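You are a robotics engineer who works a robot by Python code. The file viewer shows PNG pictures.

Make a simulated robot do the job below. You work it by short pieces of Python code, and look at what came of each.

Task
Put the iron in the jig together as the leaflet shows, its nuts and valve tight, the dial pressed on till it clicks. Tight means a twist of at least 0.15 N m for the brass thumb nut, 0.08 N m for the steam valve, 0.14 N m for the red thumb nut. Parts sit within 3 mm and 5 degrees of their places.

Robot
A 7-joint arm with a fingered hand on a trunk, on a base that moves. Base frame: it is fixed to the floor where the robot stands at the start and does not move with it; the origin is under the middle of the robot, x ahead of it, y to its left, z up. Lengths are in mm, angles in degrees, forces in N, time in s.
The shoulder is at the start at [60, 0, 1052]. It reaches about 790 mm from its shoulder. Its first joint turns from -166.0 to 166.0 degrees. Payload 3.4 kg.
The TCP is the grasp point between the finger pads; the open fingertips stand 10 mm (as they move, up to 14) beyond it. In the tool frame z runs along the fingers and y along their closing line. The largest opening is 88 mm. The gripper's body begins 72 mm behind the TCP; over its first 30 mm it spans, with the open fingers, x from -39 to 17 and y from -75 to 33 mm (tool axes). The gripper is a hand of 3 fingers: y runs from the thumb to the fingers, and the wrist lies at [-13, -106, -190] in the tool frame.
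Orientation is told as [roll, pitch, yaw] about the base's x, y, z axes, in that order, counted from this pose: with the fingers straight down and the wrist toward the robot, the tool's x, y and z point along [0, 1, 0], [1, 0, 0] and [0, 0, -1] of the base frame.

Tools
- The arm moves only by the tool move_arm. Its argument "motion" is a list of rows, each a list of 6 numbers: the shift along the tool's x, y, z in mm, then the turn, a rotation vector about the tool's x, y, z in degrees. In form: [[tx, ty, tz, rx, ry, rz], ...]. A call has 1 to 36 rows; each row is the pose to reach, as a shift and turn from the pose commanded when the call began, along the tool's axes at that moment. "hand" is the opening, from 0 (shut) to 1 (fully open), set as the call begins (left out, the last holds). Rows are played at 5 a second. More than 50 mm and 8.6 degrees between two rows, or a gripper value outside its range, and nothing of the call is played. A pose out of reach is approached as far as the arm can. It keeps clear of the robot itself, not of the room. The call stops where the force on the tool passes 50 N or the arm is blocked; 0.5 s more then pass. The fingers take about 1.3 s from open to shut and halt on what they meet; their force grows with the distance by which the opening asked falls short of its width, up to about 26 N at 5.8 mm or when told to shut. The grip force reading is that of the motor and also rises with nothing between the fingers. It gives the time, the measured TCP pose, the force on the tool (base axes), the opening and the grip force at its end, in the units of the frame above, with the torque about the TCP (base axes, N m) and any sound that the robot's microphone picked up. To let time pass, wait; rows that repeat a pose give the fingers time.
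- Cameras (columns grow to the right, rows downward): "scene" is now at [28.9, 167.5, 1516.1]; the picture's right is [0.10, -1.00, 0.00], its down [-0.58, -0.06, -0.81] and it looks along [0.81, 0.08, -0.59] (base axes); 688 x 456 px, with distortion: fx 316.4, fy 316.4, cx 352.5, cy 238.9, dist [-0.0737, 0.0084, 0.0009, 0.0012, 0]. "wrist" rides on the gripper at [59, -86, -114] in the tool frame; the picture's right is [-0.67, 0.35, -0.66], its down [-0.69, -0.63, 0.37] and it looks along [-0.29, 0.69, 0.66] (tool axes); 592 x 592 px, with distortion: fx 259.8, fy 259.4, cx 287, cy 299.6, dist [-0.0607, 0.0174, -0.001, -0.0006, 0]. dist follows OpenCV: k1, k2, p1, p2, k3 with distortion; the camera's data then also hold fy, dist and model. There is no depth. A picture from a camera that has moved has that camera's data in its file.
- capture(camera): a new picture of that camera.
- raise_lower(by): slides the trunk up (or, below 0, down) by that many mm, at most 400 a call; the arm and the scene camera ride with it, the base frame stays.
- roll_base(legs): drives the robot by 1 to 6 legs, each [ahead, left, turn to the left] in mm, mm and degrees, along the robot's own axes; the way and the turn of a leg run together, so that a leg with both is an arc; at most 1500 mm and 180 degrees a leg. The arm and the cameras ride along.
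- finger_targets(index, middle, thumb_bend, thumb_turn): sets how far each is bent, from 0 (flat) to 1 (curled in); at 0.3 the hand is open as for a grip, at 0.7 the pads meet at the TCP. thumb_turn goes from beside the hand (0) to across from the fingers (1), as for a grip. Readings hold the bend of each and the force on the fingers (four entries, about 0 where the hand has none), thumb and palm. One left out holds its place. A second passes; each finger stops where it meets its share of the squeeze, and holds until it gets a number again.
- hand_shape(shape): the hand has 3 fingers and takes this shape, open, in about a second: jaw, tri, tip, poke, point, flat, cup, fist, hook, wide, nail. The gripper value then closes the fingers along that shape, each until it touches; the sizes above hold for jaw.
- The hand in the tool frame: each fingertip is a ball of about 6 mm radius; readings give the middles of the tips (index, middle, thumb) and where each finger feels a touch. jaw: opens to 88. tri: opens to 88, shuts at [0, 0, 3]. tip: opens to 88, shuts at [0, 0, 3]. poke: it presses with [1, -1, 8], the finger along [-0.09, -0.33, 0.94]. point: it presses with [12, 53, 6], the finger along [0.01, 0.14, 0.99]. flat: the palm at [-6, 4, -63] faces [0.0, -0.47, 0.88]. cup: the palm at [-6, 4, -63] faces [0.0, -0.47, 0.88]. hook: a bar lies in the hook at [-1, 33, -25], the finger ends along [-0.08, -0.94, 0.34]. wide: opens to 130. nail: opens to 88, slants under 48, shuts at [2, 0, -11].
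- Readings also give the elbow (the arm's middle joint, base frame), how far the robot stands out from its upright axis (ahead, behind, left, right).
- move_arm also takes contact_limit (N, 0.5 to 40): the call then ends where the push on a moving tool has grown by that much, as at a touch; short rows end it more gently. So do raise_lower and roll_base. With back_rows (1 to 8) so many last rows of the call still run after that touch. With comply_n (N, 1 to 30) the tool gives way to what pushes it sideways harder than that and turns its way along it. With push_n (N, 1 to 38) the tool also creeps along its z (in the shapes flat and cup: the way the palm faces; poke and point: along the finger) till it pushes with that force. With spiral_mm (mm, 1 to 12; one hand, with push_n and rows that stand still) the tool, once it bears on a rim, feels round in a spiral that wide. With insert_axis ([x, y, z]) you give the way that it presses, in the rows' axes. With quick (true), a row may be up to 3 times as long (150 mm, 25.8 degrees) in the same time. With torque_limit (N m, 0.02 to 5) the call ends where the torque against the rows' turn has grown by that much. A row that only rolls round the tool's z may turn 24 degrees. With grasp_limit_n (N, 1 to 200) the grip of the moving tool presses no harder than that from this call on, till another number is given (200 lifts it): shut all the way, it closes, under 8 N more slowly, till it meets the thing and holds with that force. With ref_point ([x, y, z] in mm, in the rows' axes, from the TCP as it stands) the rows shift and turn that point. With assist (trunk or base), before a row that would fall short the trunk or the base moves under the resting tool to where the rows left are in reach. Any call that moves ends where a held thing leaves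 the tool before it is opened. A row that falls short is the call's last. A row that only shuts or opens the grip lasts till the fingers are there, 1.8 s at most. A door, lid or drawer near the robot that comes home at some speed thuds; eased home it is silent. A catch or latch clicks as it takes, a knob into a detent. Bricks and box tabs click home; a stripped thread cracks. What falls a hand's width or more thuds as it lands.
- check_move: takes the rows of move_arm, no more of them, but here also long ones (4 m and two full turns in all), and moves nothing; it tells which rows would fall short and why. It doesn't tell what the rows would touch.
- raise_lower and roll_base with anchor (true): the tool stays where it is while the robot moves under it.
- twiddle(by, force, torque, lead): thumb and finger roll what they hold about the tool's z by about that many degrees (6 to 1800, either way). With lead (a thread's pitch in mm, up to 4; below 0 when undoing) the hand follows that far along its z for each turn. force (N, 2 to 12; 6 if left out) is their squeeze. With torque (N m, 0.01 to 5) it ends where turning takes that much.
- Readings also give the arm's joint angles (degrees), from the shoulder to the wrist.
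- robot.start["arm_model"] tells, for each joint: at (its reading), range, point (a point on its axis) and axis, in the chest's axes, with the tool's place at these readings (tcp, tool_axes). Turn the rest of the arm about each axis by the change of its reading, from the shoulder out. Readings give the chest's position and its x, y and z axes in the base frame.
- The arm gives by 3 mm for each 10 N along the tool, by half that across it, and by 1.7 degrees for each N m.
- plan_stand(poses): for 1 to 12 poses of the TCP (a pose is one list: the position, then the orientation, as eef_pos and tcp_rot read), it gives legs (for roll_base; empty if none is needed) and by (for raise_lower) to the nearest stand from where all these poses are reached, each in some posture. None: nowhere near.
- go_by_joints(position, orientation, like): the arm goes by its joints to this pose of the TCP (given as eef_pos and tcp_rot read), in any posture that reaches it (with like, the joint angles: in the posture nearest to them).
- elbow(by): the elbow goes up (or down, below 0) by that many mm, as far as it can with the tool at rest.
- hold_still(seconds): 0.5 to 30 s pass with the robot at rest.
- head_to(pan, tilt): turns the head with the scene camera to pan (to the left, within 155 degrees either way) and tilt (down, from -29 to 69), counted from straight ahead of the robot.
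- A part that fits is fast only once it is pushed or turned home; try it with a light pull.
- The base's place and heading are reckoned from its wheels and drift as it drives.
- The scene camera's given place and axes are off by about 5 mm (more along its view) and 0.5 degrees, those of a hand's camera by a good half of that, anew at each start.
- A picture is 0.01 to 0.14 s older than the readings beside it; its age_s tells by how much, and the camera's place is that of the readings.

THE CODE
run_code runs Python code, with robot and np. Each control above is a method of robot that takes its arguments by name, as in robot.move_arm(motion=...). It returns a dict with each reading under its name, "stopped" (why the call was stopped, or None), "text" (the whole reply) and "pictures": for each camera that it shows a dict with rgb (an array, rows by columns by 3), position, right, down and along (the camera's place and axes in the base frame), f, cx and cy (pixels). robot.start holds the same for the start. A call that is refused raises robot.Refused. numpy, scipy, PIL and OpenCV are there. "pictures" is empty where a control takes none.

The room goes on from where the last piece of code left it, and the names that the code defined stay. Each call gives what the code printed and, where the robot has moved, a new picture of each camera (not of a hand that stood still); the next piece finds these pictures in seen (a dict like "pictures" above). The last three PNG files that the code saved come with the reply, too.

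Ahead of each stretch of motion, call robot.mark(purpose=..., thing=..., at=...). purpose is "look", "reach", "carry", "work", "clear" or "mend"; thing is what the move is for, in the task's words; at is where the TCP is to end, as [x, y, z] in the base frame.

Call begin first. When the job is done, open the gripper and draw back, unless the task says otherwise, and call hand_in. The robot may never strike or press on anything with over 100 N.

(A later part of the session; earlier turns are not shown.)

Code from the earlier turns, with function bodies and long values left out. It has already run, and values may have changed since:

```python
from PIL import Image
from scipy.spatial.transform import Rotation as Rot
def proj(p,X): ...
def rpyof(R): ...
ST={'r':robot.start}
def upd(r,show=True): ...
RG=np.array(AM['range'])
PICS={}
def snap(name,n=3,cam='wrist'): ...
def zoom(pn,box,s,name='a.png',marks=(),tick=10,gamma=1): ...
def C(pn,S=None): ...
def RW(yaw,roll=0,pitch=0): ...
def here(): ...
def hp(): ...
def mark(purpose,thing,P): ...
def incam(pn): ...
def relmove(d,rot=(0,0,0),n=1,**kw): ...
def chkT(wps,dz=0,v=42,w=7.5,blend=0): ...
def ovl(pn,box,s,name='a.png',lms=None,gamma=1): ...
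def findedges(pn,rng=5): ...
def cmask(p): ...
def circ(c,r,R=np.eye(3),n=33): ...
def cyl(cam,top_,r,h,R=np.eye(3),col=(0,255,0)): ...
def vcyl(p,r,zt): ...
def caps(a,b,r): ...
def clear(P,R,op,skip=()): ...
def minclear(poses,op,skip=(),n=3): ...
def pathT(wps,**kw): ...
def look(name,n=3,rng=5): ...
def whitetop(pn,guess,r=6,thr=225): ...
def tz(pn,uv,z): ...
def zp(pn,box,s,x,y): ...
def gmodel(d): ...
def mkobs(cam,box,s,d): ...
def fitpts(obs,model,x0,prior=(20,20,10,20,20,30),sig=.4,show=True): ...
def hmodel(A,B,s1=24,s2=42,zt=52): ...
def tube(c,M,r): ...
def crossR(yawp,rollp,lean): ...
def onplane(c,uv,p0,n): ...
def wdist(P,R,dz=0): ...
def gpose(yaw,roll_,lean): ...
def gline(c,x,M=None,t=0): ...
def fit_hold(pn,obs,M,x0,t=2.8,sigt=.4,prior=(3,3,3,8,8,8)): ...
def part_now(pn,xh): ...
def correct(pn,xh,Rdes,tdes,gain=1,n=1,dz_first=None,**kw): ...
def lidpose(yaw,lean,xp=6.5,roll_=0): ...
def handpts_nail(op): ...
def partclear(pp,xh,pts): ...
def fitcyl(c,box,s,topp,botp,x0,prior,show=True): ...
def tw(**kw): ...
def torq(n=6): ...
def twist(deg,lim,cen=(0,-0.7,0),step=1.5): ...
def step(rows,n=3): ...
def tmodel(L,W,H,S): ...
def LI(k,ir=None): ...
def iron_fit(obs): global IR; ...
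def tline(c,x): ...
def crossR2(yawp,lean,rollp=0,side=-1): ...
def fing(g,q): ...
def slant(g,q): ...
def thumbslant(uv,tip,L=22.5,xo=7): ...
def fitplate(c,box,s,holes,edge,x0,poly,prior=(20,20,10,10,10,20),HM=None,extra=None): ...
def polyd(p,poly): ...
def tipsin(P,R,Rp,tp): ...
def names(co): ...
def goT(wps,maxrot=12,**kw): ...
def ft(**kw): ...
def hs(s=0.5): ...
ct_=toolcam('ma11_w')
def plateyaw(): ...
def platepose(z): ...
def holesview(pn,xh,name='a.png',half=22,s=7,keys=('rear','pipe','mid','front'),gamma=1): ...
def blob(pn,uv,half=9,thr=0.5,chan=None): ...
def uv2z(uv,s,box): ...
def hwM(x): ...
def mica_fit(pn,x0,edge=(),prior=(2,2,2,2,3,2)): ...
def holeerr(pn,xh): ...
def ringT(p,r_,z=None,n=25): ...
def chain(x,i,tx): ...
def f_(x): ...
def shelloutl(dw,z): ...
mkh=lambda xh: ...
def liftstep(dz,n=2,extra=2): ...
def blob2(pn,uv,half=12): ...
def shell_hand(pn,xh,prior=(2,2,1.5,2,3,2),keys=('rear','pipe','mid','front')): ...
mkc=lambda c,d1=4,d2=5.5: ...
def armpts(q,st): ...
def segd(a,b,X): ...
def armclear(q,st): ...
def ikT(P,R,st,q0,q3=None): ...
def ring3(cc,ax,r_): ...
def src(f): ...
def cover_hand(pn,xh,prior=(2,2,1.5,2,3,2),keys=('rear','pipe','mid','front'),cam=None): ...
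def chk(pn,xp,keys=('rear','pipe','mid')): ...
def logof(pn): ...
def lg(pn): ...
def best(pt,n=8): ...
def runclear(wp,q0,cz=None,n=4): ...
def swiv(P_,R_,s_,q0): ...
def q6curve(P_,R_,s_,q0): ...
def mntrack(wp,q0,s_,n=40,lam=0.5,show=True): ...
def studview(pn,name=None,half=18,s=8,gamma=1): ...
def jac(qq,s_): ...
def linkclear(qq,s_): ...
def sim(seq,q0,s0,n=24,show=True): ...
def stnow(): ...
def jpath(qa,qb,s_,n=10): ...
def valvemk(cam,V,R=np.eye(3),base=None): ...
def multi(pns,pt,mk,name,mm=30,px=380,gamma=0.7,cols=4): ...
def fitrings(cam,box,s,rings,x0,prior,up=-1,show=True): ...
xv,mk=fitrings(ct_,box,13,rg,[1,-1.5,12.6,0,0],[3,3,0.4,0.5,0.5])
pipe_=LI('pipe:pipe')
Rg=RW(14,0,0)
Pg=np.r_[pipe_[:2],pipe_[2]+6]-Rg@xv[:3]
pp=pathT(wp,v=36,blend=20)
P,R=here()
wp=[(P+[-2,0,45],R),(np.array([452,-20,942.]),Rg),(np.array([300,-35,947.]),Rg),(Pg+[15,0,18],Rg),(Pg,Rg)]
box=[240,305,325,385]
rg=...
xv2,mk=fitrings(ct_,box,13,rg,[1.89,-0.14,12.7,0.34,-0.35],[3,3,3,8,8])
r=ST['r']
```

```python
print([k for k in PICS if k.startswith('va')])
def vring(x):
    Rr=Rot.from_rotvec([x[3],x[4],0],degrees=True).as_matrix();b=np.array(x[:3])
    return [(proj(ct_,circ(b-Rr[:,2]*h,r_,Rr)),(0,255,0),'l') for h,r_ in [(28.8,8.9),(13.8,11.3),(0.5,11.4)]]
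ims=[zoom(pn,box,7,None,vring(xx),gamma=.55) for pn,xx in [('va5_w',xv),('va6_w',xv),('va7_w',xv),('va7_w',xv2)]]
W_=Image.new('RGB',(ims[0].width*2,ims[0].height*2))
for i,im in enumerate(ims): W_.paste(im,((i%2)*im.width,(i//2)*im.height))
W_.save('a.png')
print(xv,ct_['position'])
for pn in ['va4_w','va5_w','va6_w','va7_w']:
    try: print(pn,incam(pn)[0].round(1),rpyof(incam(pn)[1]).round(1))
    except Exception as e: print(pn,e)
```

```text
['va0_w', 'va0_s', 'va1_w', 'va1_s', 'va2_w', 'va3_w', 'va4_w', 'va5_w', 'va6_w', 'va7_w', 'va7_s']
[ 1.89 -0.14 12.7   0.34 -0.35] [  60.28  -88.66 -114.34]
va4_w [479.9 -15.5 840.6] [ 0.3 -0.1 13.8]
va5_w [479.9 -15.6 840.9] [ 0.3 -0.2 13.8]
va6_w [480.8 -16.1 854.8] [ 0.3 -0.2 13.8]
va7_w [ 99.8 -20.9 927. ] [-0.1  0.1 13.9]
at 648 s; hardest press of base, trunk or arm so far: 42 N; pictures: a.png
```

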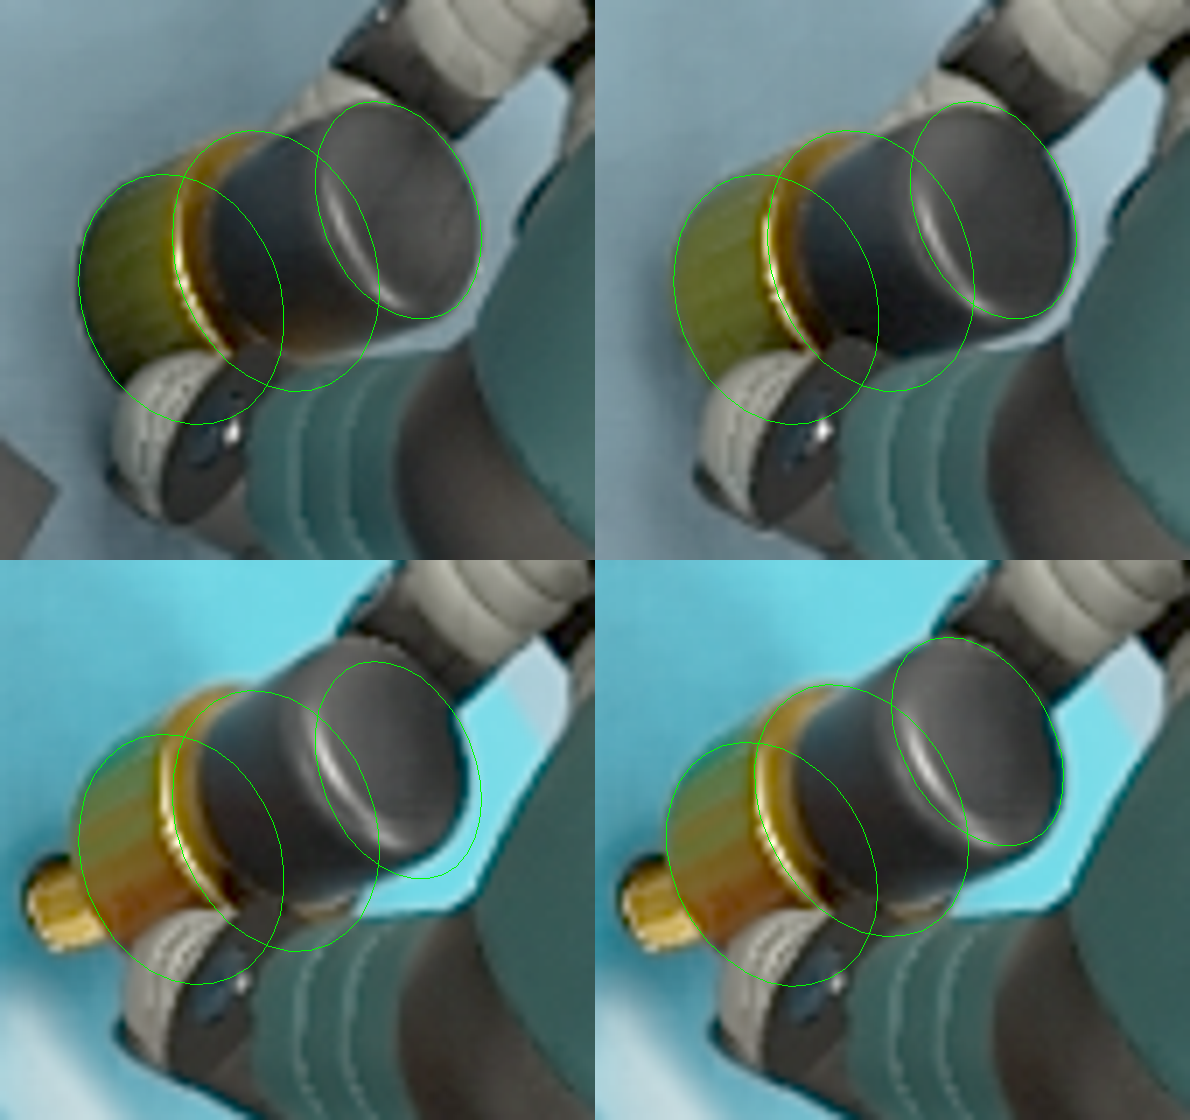

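```python
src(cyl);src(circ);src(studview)
pp_=LI('pipe:pipe');c_=C('va7_w')
mk=[(proj(c_,circ(np.r_[pp_[:2],z_],4,np.eye(3))),(255,0,0),'l') for z_ in (896,908.1)]
zoom('va7_w',[230,330,280,375],20,'a.png',mk,gamma=.7)
print(ST['r']['text'])
```

```text
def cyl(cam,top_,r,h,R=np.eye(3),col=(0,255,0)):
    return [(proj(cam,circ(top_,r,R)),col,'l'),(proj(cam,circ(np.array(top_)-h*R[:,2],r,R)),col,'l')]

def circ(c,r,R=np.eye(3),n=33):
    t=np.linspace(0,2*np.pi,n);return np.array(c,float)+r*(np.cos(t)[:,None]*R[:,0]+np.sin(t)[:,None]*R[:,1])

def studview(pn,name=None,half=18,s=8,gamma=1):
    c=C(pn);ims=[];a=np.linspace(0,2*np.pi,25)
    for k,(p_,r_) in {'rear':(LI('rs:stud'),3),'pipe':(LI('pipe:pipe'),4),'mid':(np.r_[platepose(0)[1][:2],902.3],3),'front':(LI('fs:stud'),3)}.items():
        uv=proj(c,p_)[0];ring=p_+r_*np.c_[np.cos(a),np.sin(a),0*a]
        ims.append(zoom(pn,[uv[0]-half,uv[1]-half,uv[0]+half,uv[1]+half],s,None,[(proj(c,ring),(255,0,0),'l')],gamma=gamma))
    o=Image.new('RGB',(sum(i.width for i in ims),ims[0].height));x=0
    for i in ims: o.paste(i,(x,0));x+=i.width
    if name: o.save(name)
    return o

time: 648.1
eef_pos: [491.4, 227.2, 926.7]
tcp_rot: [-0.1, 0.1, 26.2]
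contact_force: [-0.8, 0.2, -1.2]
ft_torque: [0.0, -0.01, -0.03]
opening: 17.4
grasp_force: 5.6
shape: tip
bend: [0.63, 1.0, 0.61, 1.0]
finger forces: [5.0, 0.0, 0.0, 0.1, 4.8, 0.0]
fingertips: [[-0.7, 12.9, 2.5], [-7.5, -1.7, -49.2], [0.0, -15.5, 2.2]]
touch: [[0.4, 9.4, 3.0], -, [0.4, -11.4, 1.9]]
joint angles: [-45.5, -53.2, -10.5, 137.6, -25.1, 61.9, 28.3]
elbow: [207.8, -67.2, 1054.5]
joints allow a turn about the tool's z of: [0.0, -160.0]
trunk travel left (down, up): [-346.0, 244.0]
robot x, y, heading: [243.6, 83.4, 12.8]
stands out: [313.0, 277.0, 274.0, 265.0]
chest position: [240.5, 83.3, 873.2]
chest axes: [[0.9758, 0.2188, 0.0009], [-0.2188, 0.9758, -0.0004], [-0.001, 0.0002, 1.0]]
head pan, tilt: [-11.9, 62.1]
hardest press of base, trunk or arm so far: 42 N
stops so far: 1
at 648 s; hardest press of base, trunk or arm so far: 42 N; pictures: a.png
```

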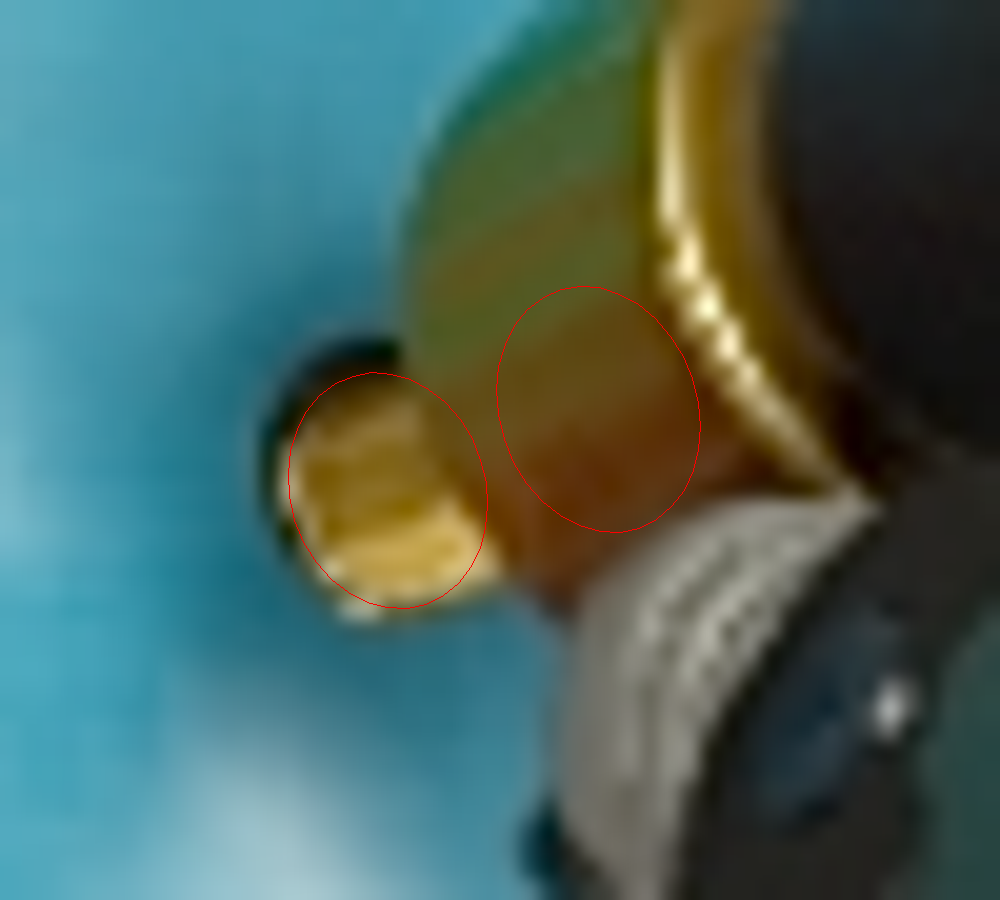

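```python
print(RG)
for a_ in (5,15,30,45):
    r=robot.check_move(motion=[[0,0,12,0,0,0],[0,0,14,0,0,a_]]);print(a_,r['text'][:400])
print(stnow(),armpts(ST['r']['joint angles'],stnow())[2].round())
q_=np.array(ST['r']['joint angles'])
for dz in (0,-50,-100):
    s_=np.array(stnow(),float);s1=s_.copy();s1[3]+=dz
    print(dz);sim([((99,-20,912),RW(14,0,0),s1),(None,RW(-20,0,0)),(None,RW(45,0,0))],q_,s_)
```

```text
[[-164.  164.]
 [ -84.  118.]
 [-147.  147.]
 [   2.  147.]
 [-164.  164.]
 [-115.  115.]
 [-172.  172.]]
5 every row is in reach
fingertips at the last pose, as now bent (base frame): [[503.0, 231.0, 909.0], [492.0, 220.0, 961.0], [476.0, 221.0, 910.0]]
15 every row is in reach
fingertips at the last pose, as now bent (base frame): [[504.0, 229.0, 909.0], [491.0, 220.0, 961.0], [476.0, 224.0, 910.0]]
30 every row is in reach
fingertips at the last pose, as now bent (base frame): [[504.0, 226.0, 909.0], [489.0, 220.0, 961.0], [475.0, 228.0, 910.0]]
45 every row is in reach
fingertips at the last pose, as now bent (base frame): [[504.0, 223.0, 909.0], [487.0, 221.0, 961.0], [476.0, 232.0, 910.0]]
[-173.07 -108.81    0.58  873.2 ] [[-112. -109.  720.]
 [-112. -109.  874.]
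 [-156. -154.  920.]
 [-238. -249. 1057.]
 [-161. -192. 1099.]
 [   3.  -60. 1118.]
 [  44.  -50. 1062.]]
0
[ 99. -20. 912.] [ 0.  0. 14.] [-173. -109.    1.  873.] q [-45 -54 -10 141 -25  60  30] elbow [-242. -250. 1053.] leaflet,table [97 57] q6min 60 lim 6 err 0.0
[ 99. -20. 912.] [  0.   0. -20.] [-173. -109.    1.  873.] q [-29 -45  10 137 -26  68  63] elbow [-254. -183. 1082.] leaflet,table [81 57] q6min 60 lim 6 err 0.0
[ 99. -20. 912.] [ 0.  0. 45.] [-173. -109.    1.  873.] q [-62 -60 -28 138 -24  61  -1] elbow [-195. -304. 1028.] leaflet,table [74 57] q6min 59 lim 6 err 0.0
-50
[ 99. -20. 912.] [ 0.  0. 14.] [-173. -109.    1.  823.] q [-46 -52  -9 131 -24  67  28] elbow [-234. -246. 1012.] leaflet,table [97 45] q6min 62 lim 10 err 0.0
[ 99. -20. 912.] [  0.   0. -20.] [-173. -109.    1.  823.] q [-30 -43   8 127 -26  76  60] elbow [-246. -183. 1037.] leaflet,table [81 45] q6min 67 lim 16 err 0.0
[ 99. -20. 912.] [ 0.  0. 45.] [-173. -109.    1.  823.] q [-63 -57 -25 128 -21  68  -2] elbow [-188. -295.  992.] leaflet,table [74 45] q6min 66 lim 16 err 0.0
-100
[ 99. -20. 912.] [ 0.  0. 14.] [-173. -109.    1.  773.] q [-47 -48  -9 119 -23  74  26] elbow [-222. -238.  974.] leaflet,table [97 45] q6min 62 lim 10 err 0.0
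[ 99. -20. 912.] [  0.   0. -20.] [-173. -109.    1.  773.] q [-32 -40   7 116 -27  83  56] elbow [-234. -180.  995.] leaflet,table [81 45] q6min 75 lim 28 err 0.0
[ 99. -20. 912.] [ 0.  0. 45.] [-173. -109.    1.  773.] q [-64 -52 -23 117 -18  74  -3] elbow [-180. -282.  959.] leaflet,table [74 45] q6min 73 lim 28 err 0.0
at 648 s; hardest press of base, trunk or arm so far: 42 N; pictures: scene, wrist
```

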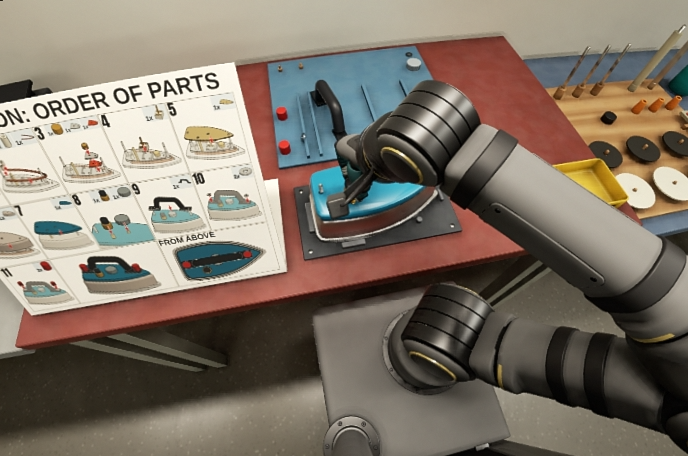

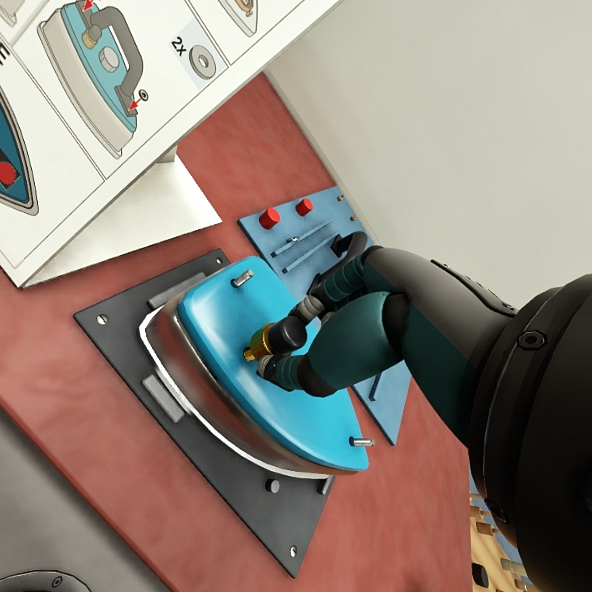

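```python
mark('carry','steam valve',(99.9,-21,914.5))
r=relmove([0.2,-0.1,-13],n=7,contact_limit=2.0)
print(r['stopped'],r['contact_force'],r['fingertips'],r['finger forces'],r.get('touch'),r.get('sound'))
P_,R_=look('va8')
zoom('va8_w',box,13,'a.png',vring(xv2),gamma=.55)
```

```text
t 650.5 pos [491.0, 225.2, 912.2] rot [-0.1, 0.1, 26.2] F [-0.6, -2.6, -2.1] T [-0.03, -0.01, 0.04] open 19.3 gf 6.3 stop stopped in row 7: the force on the tool changed by as much as was asked; the commanded pose now lies on the row's line, as far along as the tool got
    {'touch': [[0.7, 9.8, 2.4], None, [0.2, -12.5, 1.5]], "joints allow a turn about the tool's z of": [0.0, -170.0], 'hardest press of base, trunk or arm so far': '42 N', 'stops so far': 1, 'stopped in row 7': "the force on the tool changed by as much as was asked; the commanded pose now lies on the row's line, as far along as the tool got"}
  T: [ 98.7 -22.6 912.2] yaw 14.0 roll -0.1 pitch 0.1 q [-45, -54, -11, 140, -26, 60, 29] chest z 872.8
stopped in row 7: the force on the tool changed by as much as was asked; the commanded pose now lies on the row's line, as far along as the tool got [-0.6, -2.6, -2.1] [[-0.7, 12.9, 2.5], [-7.5, -1.7, -49.2], [-0.7, -17.5, 1.3]] [4.8, 0.0, 0.0, 0.0, 6.0, 0.1] [[0.7, 9.8, 2.4], None, [0.2, -12.5, 1.5]] None
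  cam says [100.04 -21.39 913.3 ] [-0.11  0.05 13.87] ['pAB', 'pCD', 'pDA', 'mAB', 'mCD', 'mDA']
at 651 s; hardest press of base, trunk or arm so far: 42 N; pictures: scene, wrist, a.png
```

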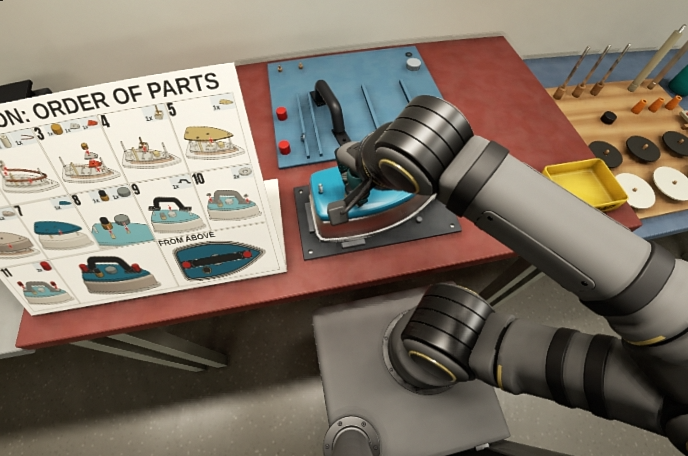

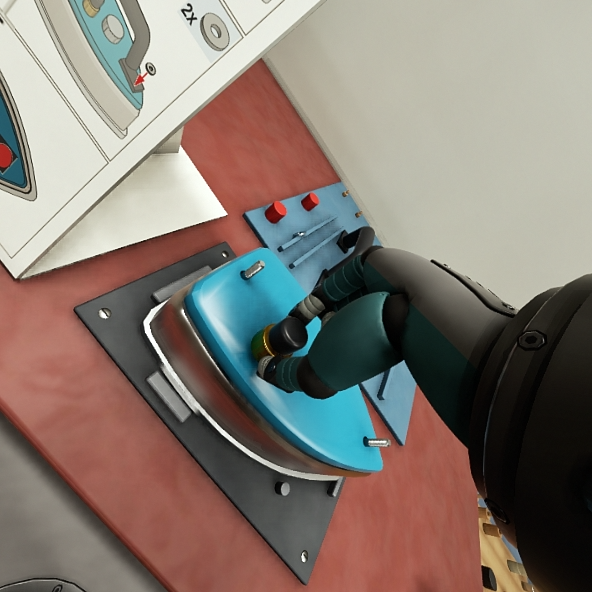

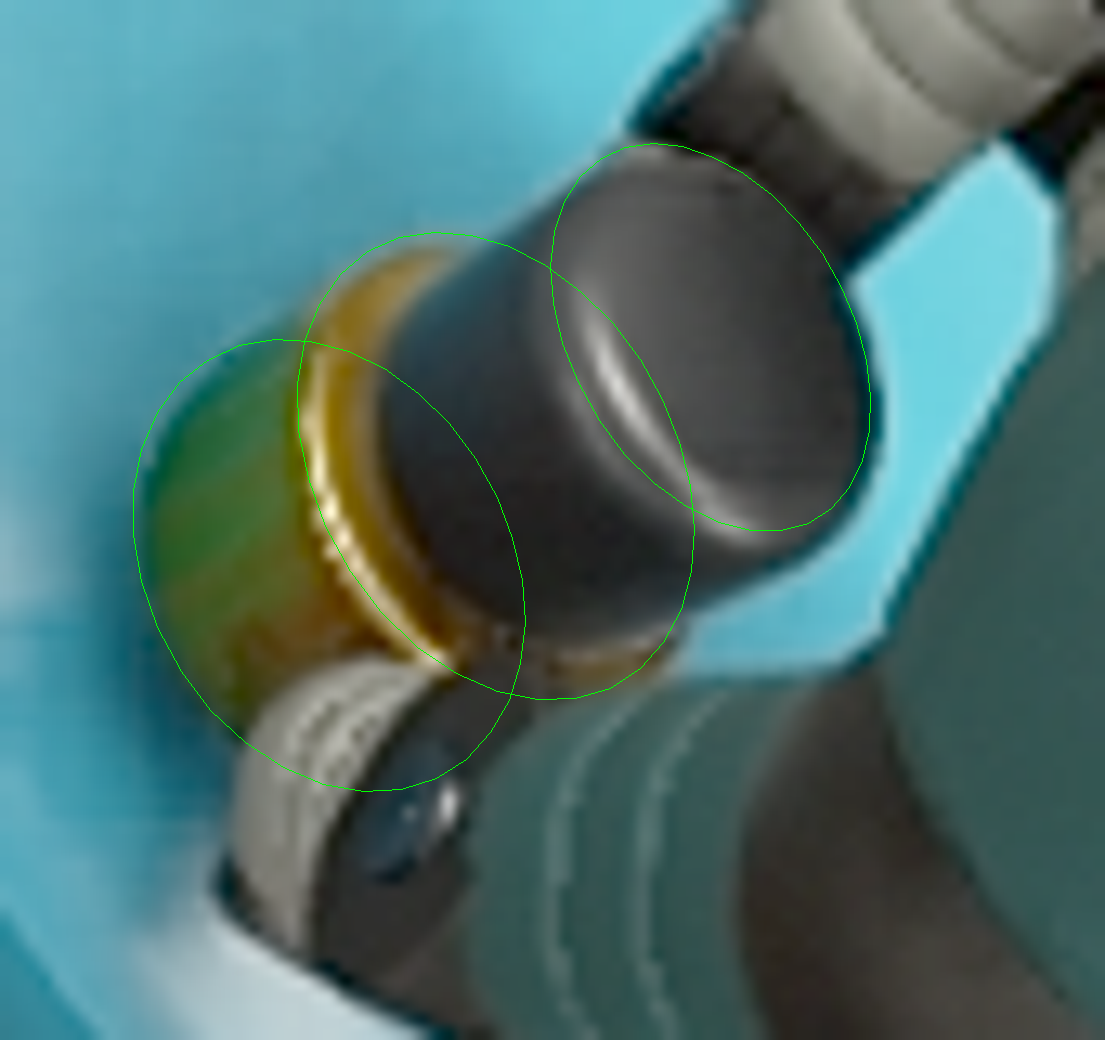

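```python
mark('work','steam valve',(99.9,-18.7,912.3))
P,R=here();dl=R.T@np.array([-0.16,2.7,-1.0])
r=upd(robot.move_arm(motion=[[0]*6,[0]*6,list(map(float,np.r_[dl/2,0,0,0])),list(map(float,np.r_[dl,0,0,0])),list(map(float,np.r_[dl,0,0,0]))],hand=0.34,grasp_limit_n=200));hp()
print(r['fingertips'],r['finger forces'],r.get('touch'),r.get('sound'))
P_,R_=look('va9');c_=C('va9_w')
print('axis in tool',R_.T@(LI('pipe:pipe')-P_))
def vT(c,z0,xy=None):
    xy=LI('pipe:pipe')[:2] if xy is None else xy
    return [(proj(c,circ(np.r_[xy,z0+h],r_)),(0,255,0),'l') for h,r_ in [(28.8,8.9),(13.8,11.3),(0.5,11.4)]]
zoom('va9_w',box,13,'a.png',vT(c_,900.4),gamma=.55)
```

```text
t 652.7 pos [490.0, 229.5, 913.2] rot [-0.1, 0.1, 26.2] F [0.3, -0.2, 0.9] T [0.01, -0.01, -0.03] open 30.9 gf 0.1 stop None
    {"joints allow a turn about the tool's z of": [0.0, -170.0], 'hardest press of base, trunk or arm so far': '42 N', 'stops so far': 1}
  T: [ 98.7 -18.2 913.2] yaw 14.0 roll -0.1 pitch 0.1 q [-45, -53, -10, 140, -25, 59, 29] chest z 872.8
[[-0.4, 20.9, 3.6], [-8.1, -3.1, -40.3], [0.4, -22.4, 1.4]] [0.2, 0.1, 0.0, 0.1, 0.1, 0.0] None None
  cam says [ 99.8  -17.42 913.02] [-0.13  0.07 13.88] ['pAB', 'pCD', 'pDA', 'mAB', 'mCD', 'mDA']
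axis in tool [-1.52 -1.45  4.91]
at 653 s; hardest press of base, trunk or arm so far: 42 N; pictures: scene, wrist, a.png
```

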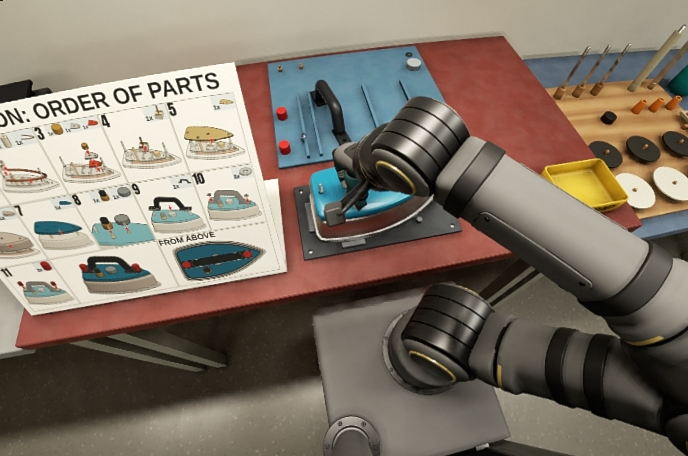

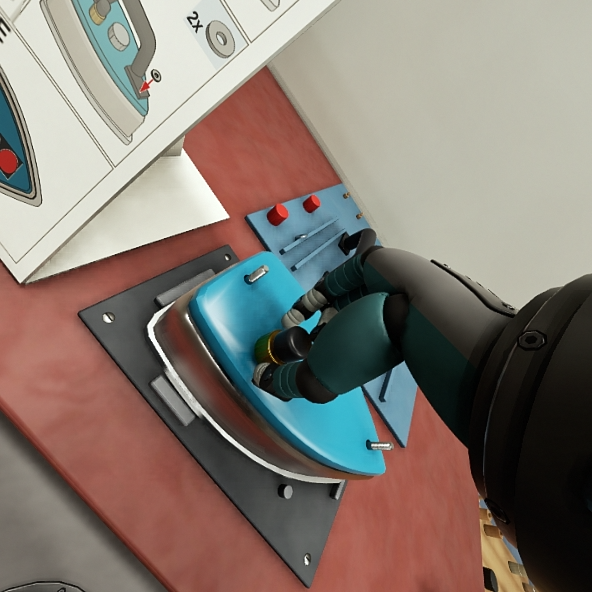

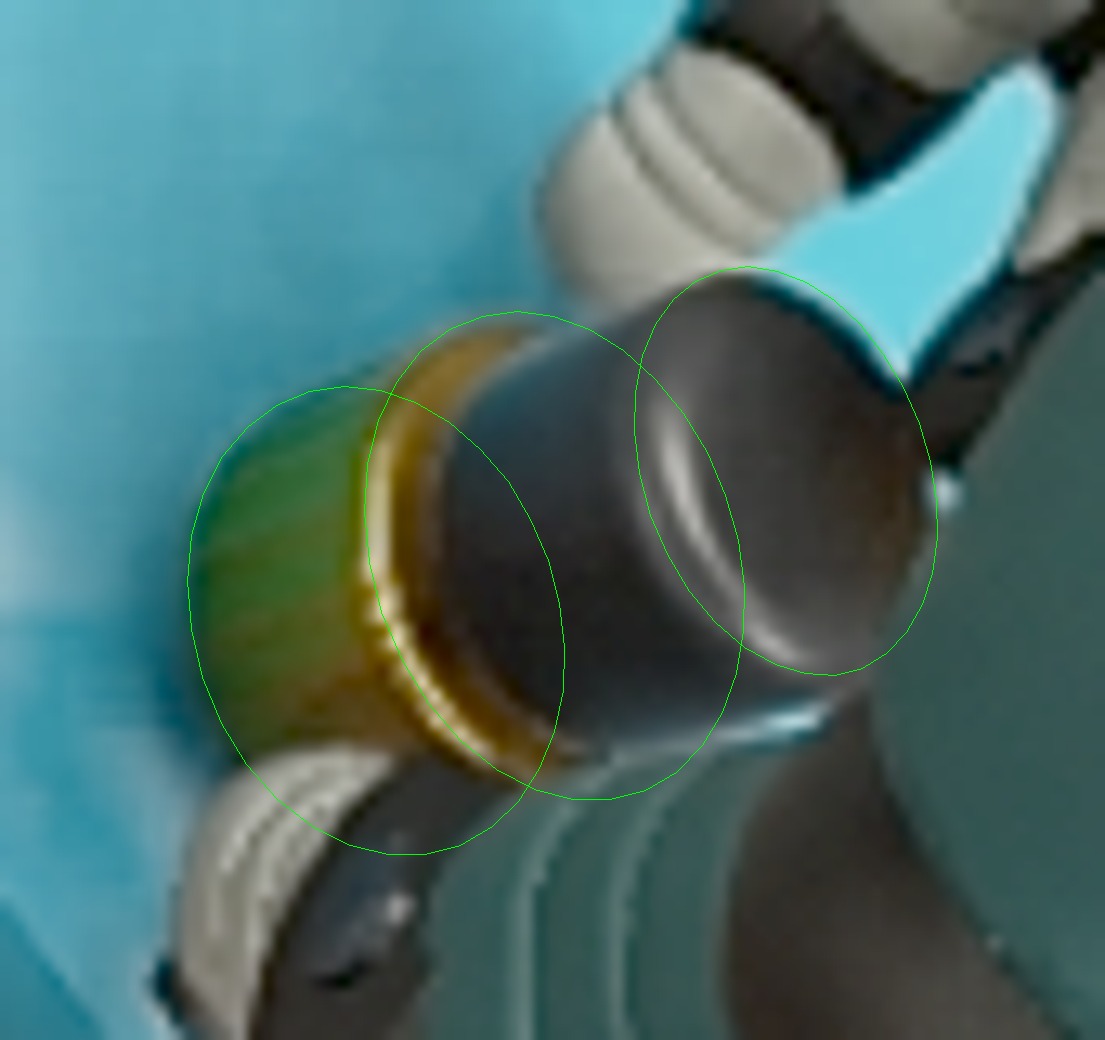

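```python
r=relmove([0.2,-1.1,-0.8],n=2,extra=1)
P_,R_=look('vb0');print('axis in tool',R_.T@(LI('pipe:pipe')-P_))
```

```text
t 653.4 pos [490.9, 229.2, 912.4] rot [-0.1, 0.1, 26.2] F [-0.1, -0.6, -0.6] T [0.0, 0.02, 0.01] open 30.9 gf 0.1 stop None
    {"joints allow a turn about the tool's z of": [0.0, -170.0], 'hardest press of base, trunk or arm so far': '42 N', 'stops so far': 1}
  T: [ 99.5 -18.6 912.4] yaw 14.0 roll -0.1 pitch 0.1 q [-45, -53, -10, 140, -25, 59, 29] chest z 872.8
  cam says [ 99.98 -18.32 912.75] [-0.12  0.09 13.87] ['pAB', 'pCD', 'pDA', 'mAB', 'mCD', 'mDA']
axis in tool [-0.61 -1.4   4.63]
at 653 s; hardest press of base, trunk or arm so far: 42 N; pictures: scene, wrist
```

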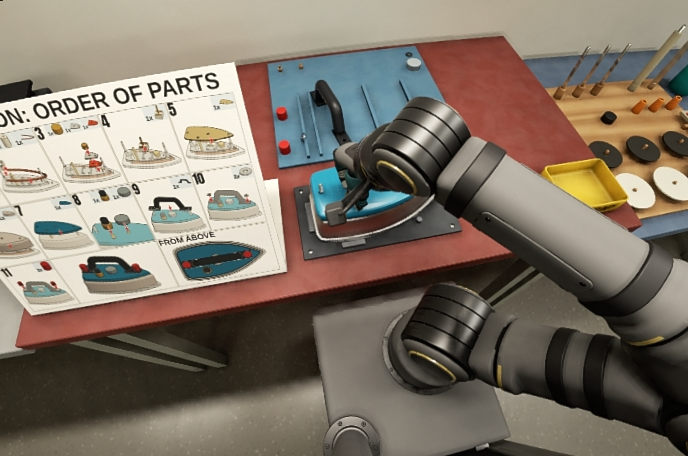

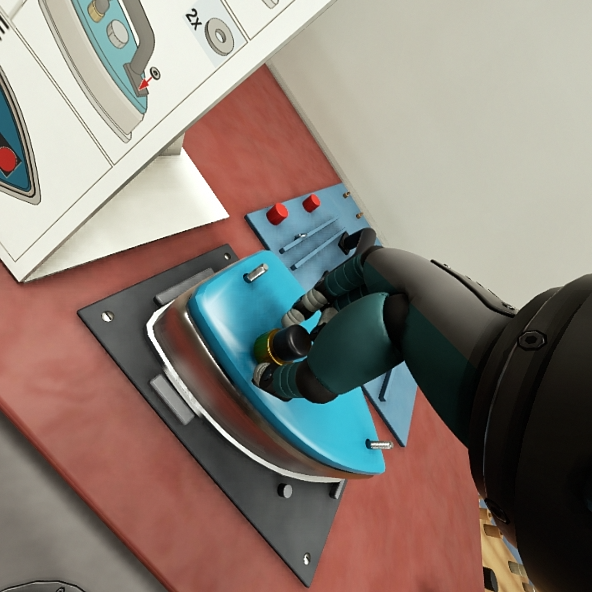

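```python
mark('work','steam valve',(99.9,-18.4,909))
r=tw(by=720,force=8,torque=0.11,lead=1)
P_,R_=look('vb1');print('axis in tool',R_.T@(LI('pipe:pipe')-P_))
zoom('vb1_w',box,13,'a.png',vT(C('vb1_w'),898.3),gamma=.55)
```

```text
t 691.7 pos [489.7, 228.5, 910.3] rot [-0.1, 0.1, 26.2] F [0.2, -0.2, -0.1] T [0.02, 0.01, 0.0] open 31.7 gf 0.0 stop None
    {'mean force': [0.4, 0.09, 0.12], 'hardest press of base, trunk or arm so far': '42 N', 'stops so far': 1, 'fingers rolled': 719.0, 'strokes': 18}
{'fingertips': [[4.9, 17.6, 3.4], [-6.8, -2.3, -38.8], [-5.0, -22.3, 1.9]]} ['mean force: [0.4, 0.09, 0.12]', 'hardest press of base, trunk or arm so far: 42 N', 'stops so far: 1', 'fingers rolled: 719.0', 'strokes: 18']
  T: [ 98.2 -19.1 910.3] yaw 14.0 roll -0.1 pitch 0.1 q [-45, -53, -10, 141, -25, 59, 29] chest z 872.8
  cam says [ 99.82 -18.35 910.39] [-0.13  0.04 13.88] ['pAB', 'pCD', 'pDA', 'mAB', 'mCD', 'mDA']
axis in tool [-0.62 -1.25  2.27]
at 692 s; hardest press of base, trunk or arm so far: 42 N; pictures: scene, wrist, a.png
```

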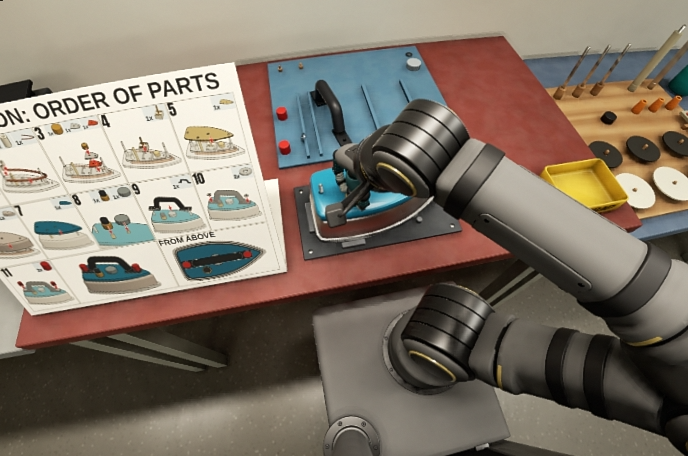

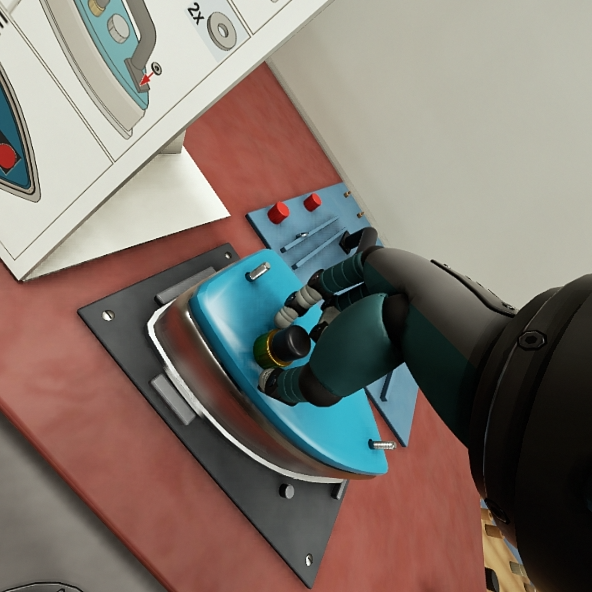

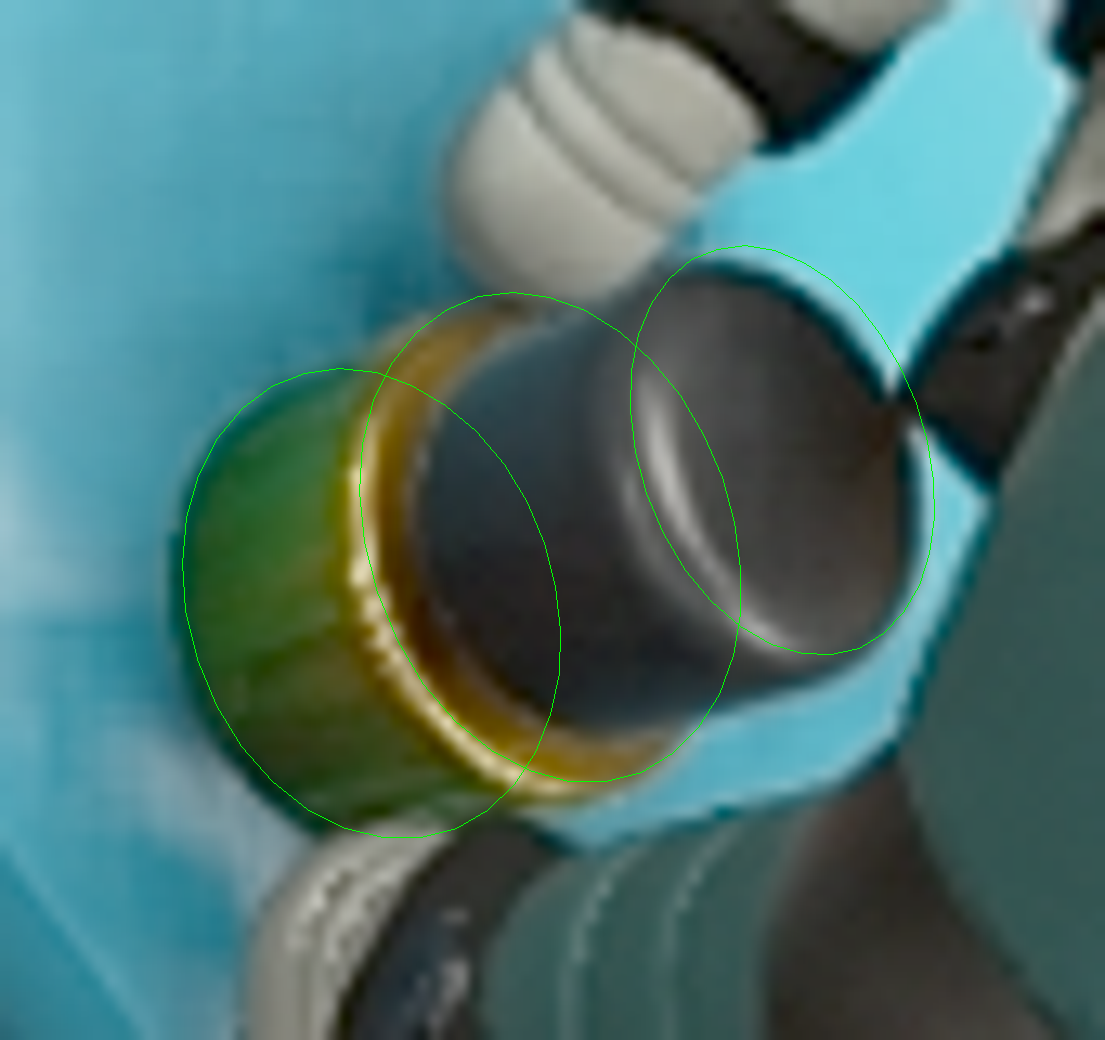

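```python
r=tw(by=720,force=8,torque=0.11,lead=1.25)
print(r['text'][-600:])
P_,R_=look('vb2');print('axis in tool',R_.T@(LI('pipe:pipe')-P_))
zoom('vb2_w',box,13,'a.png',vT(C('vb2_w'),896),gamma=.55)
```

```text
t 759.4 pos [494.1, 226.4, 906.3] rot [-0.2, -0.4, 40.8] F [0.0, 1.0, 0.2] T [-0.02, 0.01, 0.0] open 30.5 gf 0.0 stop the twist at the wrist rose to the torque asked for
    {'mean force': [-0.07, -0.25, 0.45], 'hardest press of base, trunk or arm so far': '42 N', 'stops so far': 1, 'fingers rolled': 693.0, 'strokes': 20}
{'fingertips': [[-0.3, 20.8, 2.8], [-8.0, -2.8, -39.1], [0.5, -21.1, 2.2]]} ['mean force: [-0.07, -0.25, 0.45]', 'hardest press of base, trunk or arm so far: 42 N', 'stops so far: 1', 'fingers rolled: 693.0', 'strokes: 20']
  T: [102.  -22.  906.3] yaw 28.6 roll -0.2 pitch -0.4 q [-62, -60, -24, 141, -34, 61, 22] chest z 873.1
: [[-0.3, 20.8, 2.8], [-8.0, -2.8, -39.1], [0.5, -21.1, 2.2]]
joint angles: [-62.4, -60.5, -23.9, 141.4, -34.2, 61.4, 22.1]
elbow: [259.7, -111.3, 1029.3]
trunk travel left (down, up): [-346.0, 244.0]
robot x, y, heading: [243.6, 83.4, 12.8]
stands out: [316.0, 277.0, 274.0, 267.0]
chest position: [240.4, 84.5, 873.1]
chest axes: [[0.9758, 0.2188, 0.0009], [-0.2188, 0.9758, -0.0003], [-0.0009, 0.0001, 1.0]]
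head pan, tilt: [-11.9, 62.1]
hardest press of base, trunk or arm so far: 42 N
stops so far: 1
fingers rolled: 693.0
strokes: 20
stopped: the twist at the wrist rose to the torque asked for
  cam says [102.22 -20.57 906.36] [-0.17 -0.49 28.53] ['pAB', 'pCD', 'pDA', 'mAB', 'mCD', 'mDA']
axis in tool [ 2.8  -2.39 -1.79]
at 759 s; hardest press of base, trunk or arm so far: 42 N; pictures: scene, wrist, a.png
```

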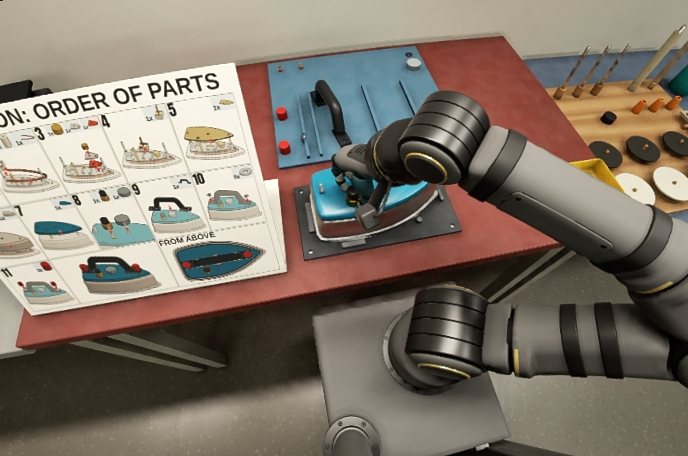

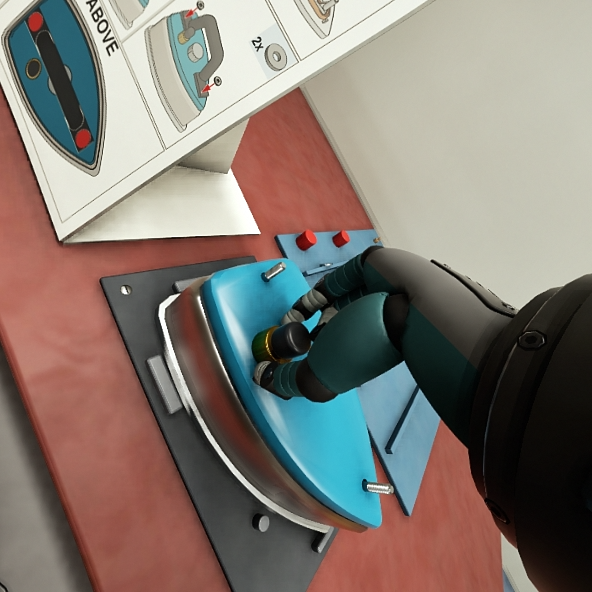

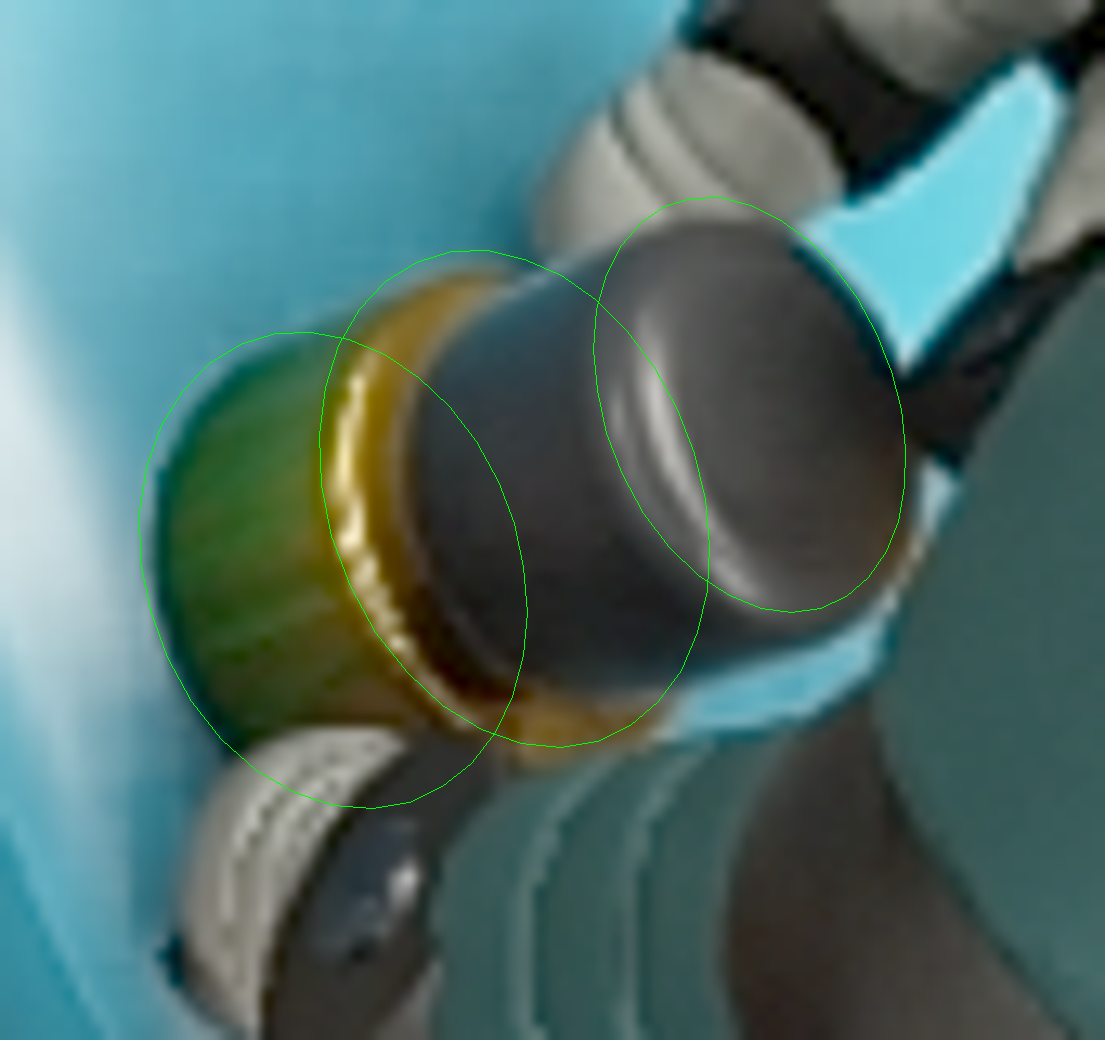

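```python
rg=[(28.8,8.9,[(700,220),(780,225),(850,290),(905,390),(915,500),(880,590),(820,630)]),(13.8,11.3,[(470,272),(390,310),(340,400),(332,500),(365,610),(430,705),(540,765),(620,762)]),(0.5,11.4,[(260,355),(190,415),(155,510),(165,610),(205,705)])]
Pc_,Rc_=incam('vb2_w');x0_=np.r_[Rc_.T@(np.r_[LI('pipe:pipe')[:2],896]-Pc_),0,0];print(x0_)
x_,mk=fitrings(ct_,box,13,rg,x0_,[3,3,.5,.5,.5])
zoom('vb2_w',box,13,'a.png',mk,gamma=.55)
print(Pc_+Rc_@x_[:3])
studview('vb2_w','b.png',half=16,s=9)
```

```text
[ 2.84 -2.5  10.33  0.    0.  ]
rings [ 1.75 -2.5  10.39 -0.09 -0.14] rms 0.25 sd [0.2  0.32 0.35 0.44 0.39]
[ 99.28 -20.21 895.94]
at 759 s; hardest press of base, trunk or arm so far: 42 N; pictures: a.png, b.png
```

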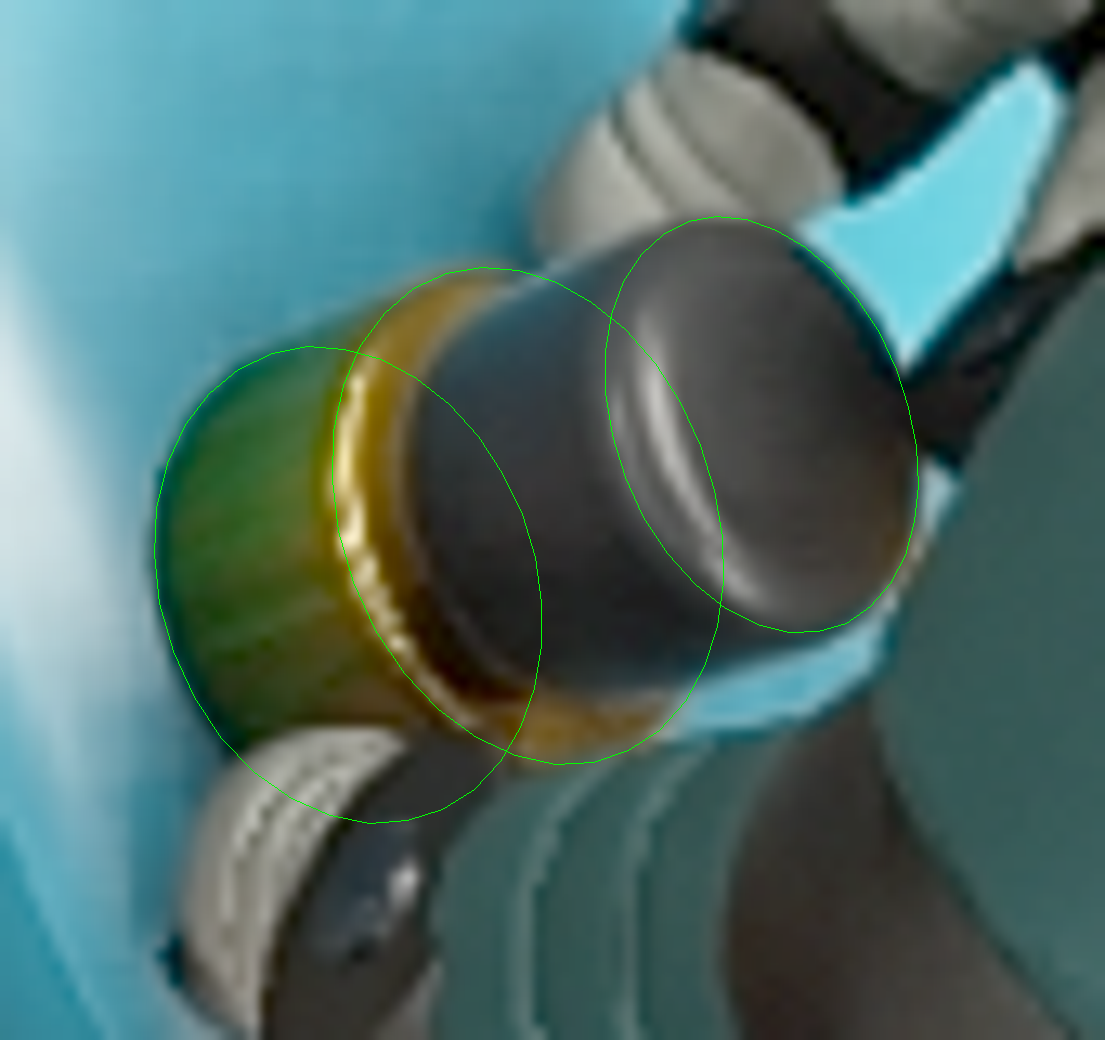

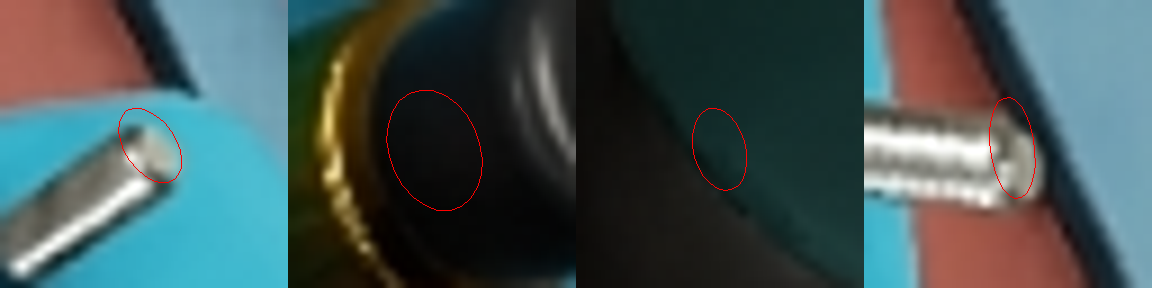

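```python
VAX=Pc_+Rc_@x_[:3]
rows=[[0.9,-0.55,-0.7,0,0,0],[1.8,-1.1,-1.4,0,0,0],[1.8,-1.1,-1.4,0,0,0]]
r=upd(robot.move_arm(motion=rows));hp()
P_,R_=look('vb3');print('axis in tool',R_.T@(VAX-P_))
zoom('vb3_w',box,13,'a.png',vT(C('vb3_w'),896,VAX[:2]),gamma=.55)
```

```text
t 760.2 pos [491.0, 227.5, 907.6] rot [-0.2, -0.4, 40.8] F [0.4, -0.3, -1.1] T [0.0, -0.04, 0.01] open 30.5 gf 0.1 stop None
    {"joints allow a turn about the tool's z of": [30.0, -180.0], 'hardest press of base, trunk or arm so far': '42 N', 'stops so far': 1}
  T: [ 99.2 -20.3 907.6] yaw 28.6 roll -0.2 pitch -0.4 q [-62, -61, -23, 141, -34, 62, 22] chest z 873.1
  cam says [100.13 -19.96 907.32] [-0.19 -0.47 28.51] ['pAB', 'pCD', 'pDA', 'mAB', 'mCD', 'mDA']
axis in tool [ 0.22 -0.96 11.37]
at 760 s; hardest press of base, trunk or arm so far: 42 N; pictures: scene, wrist, a.png
```

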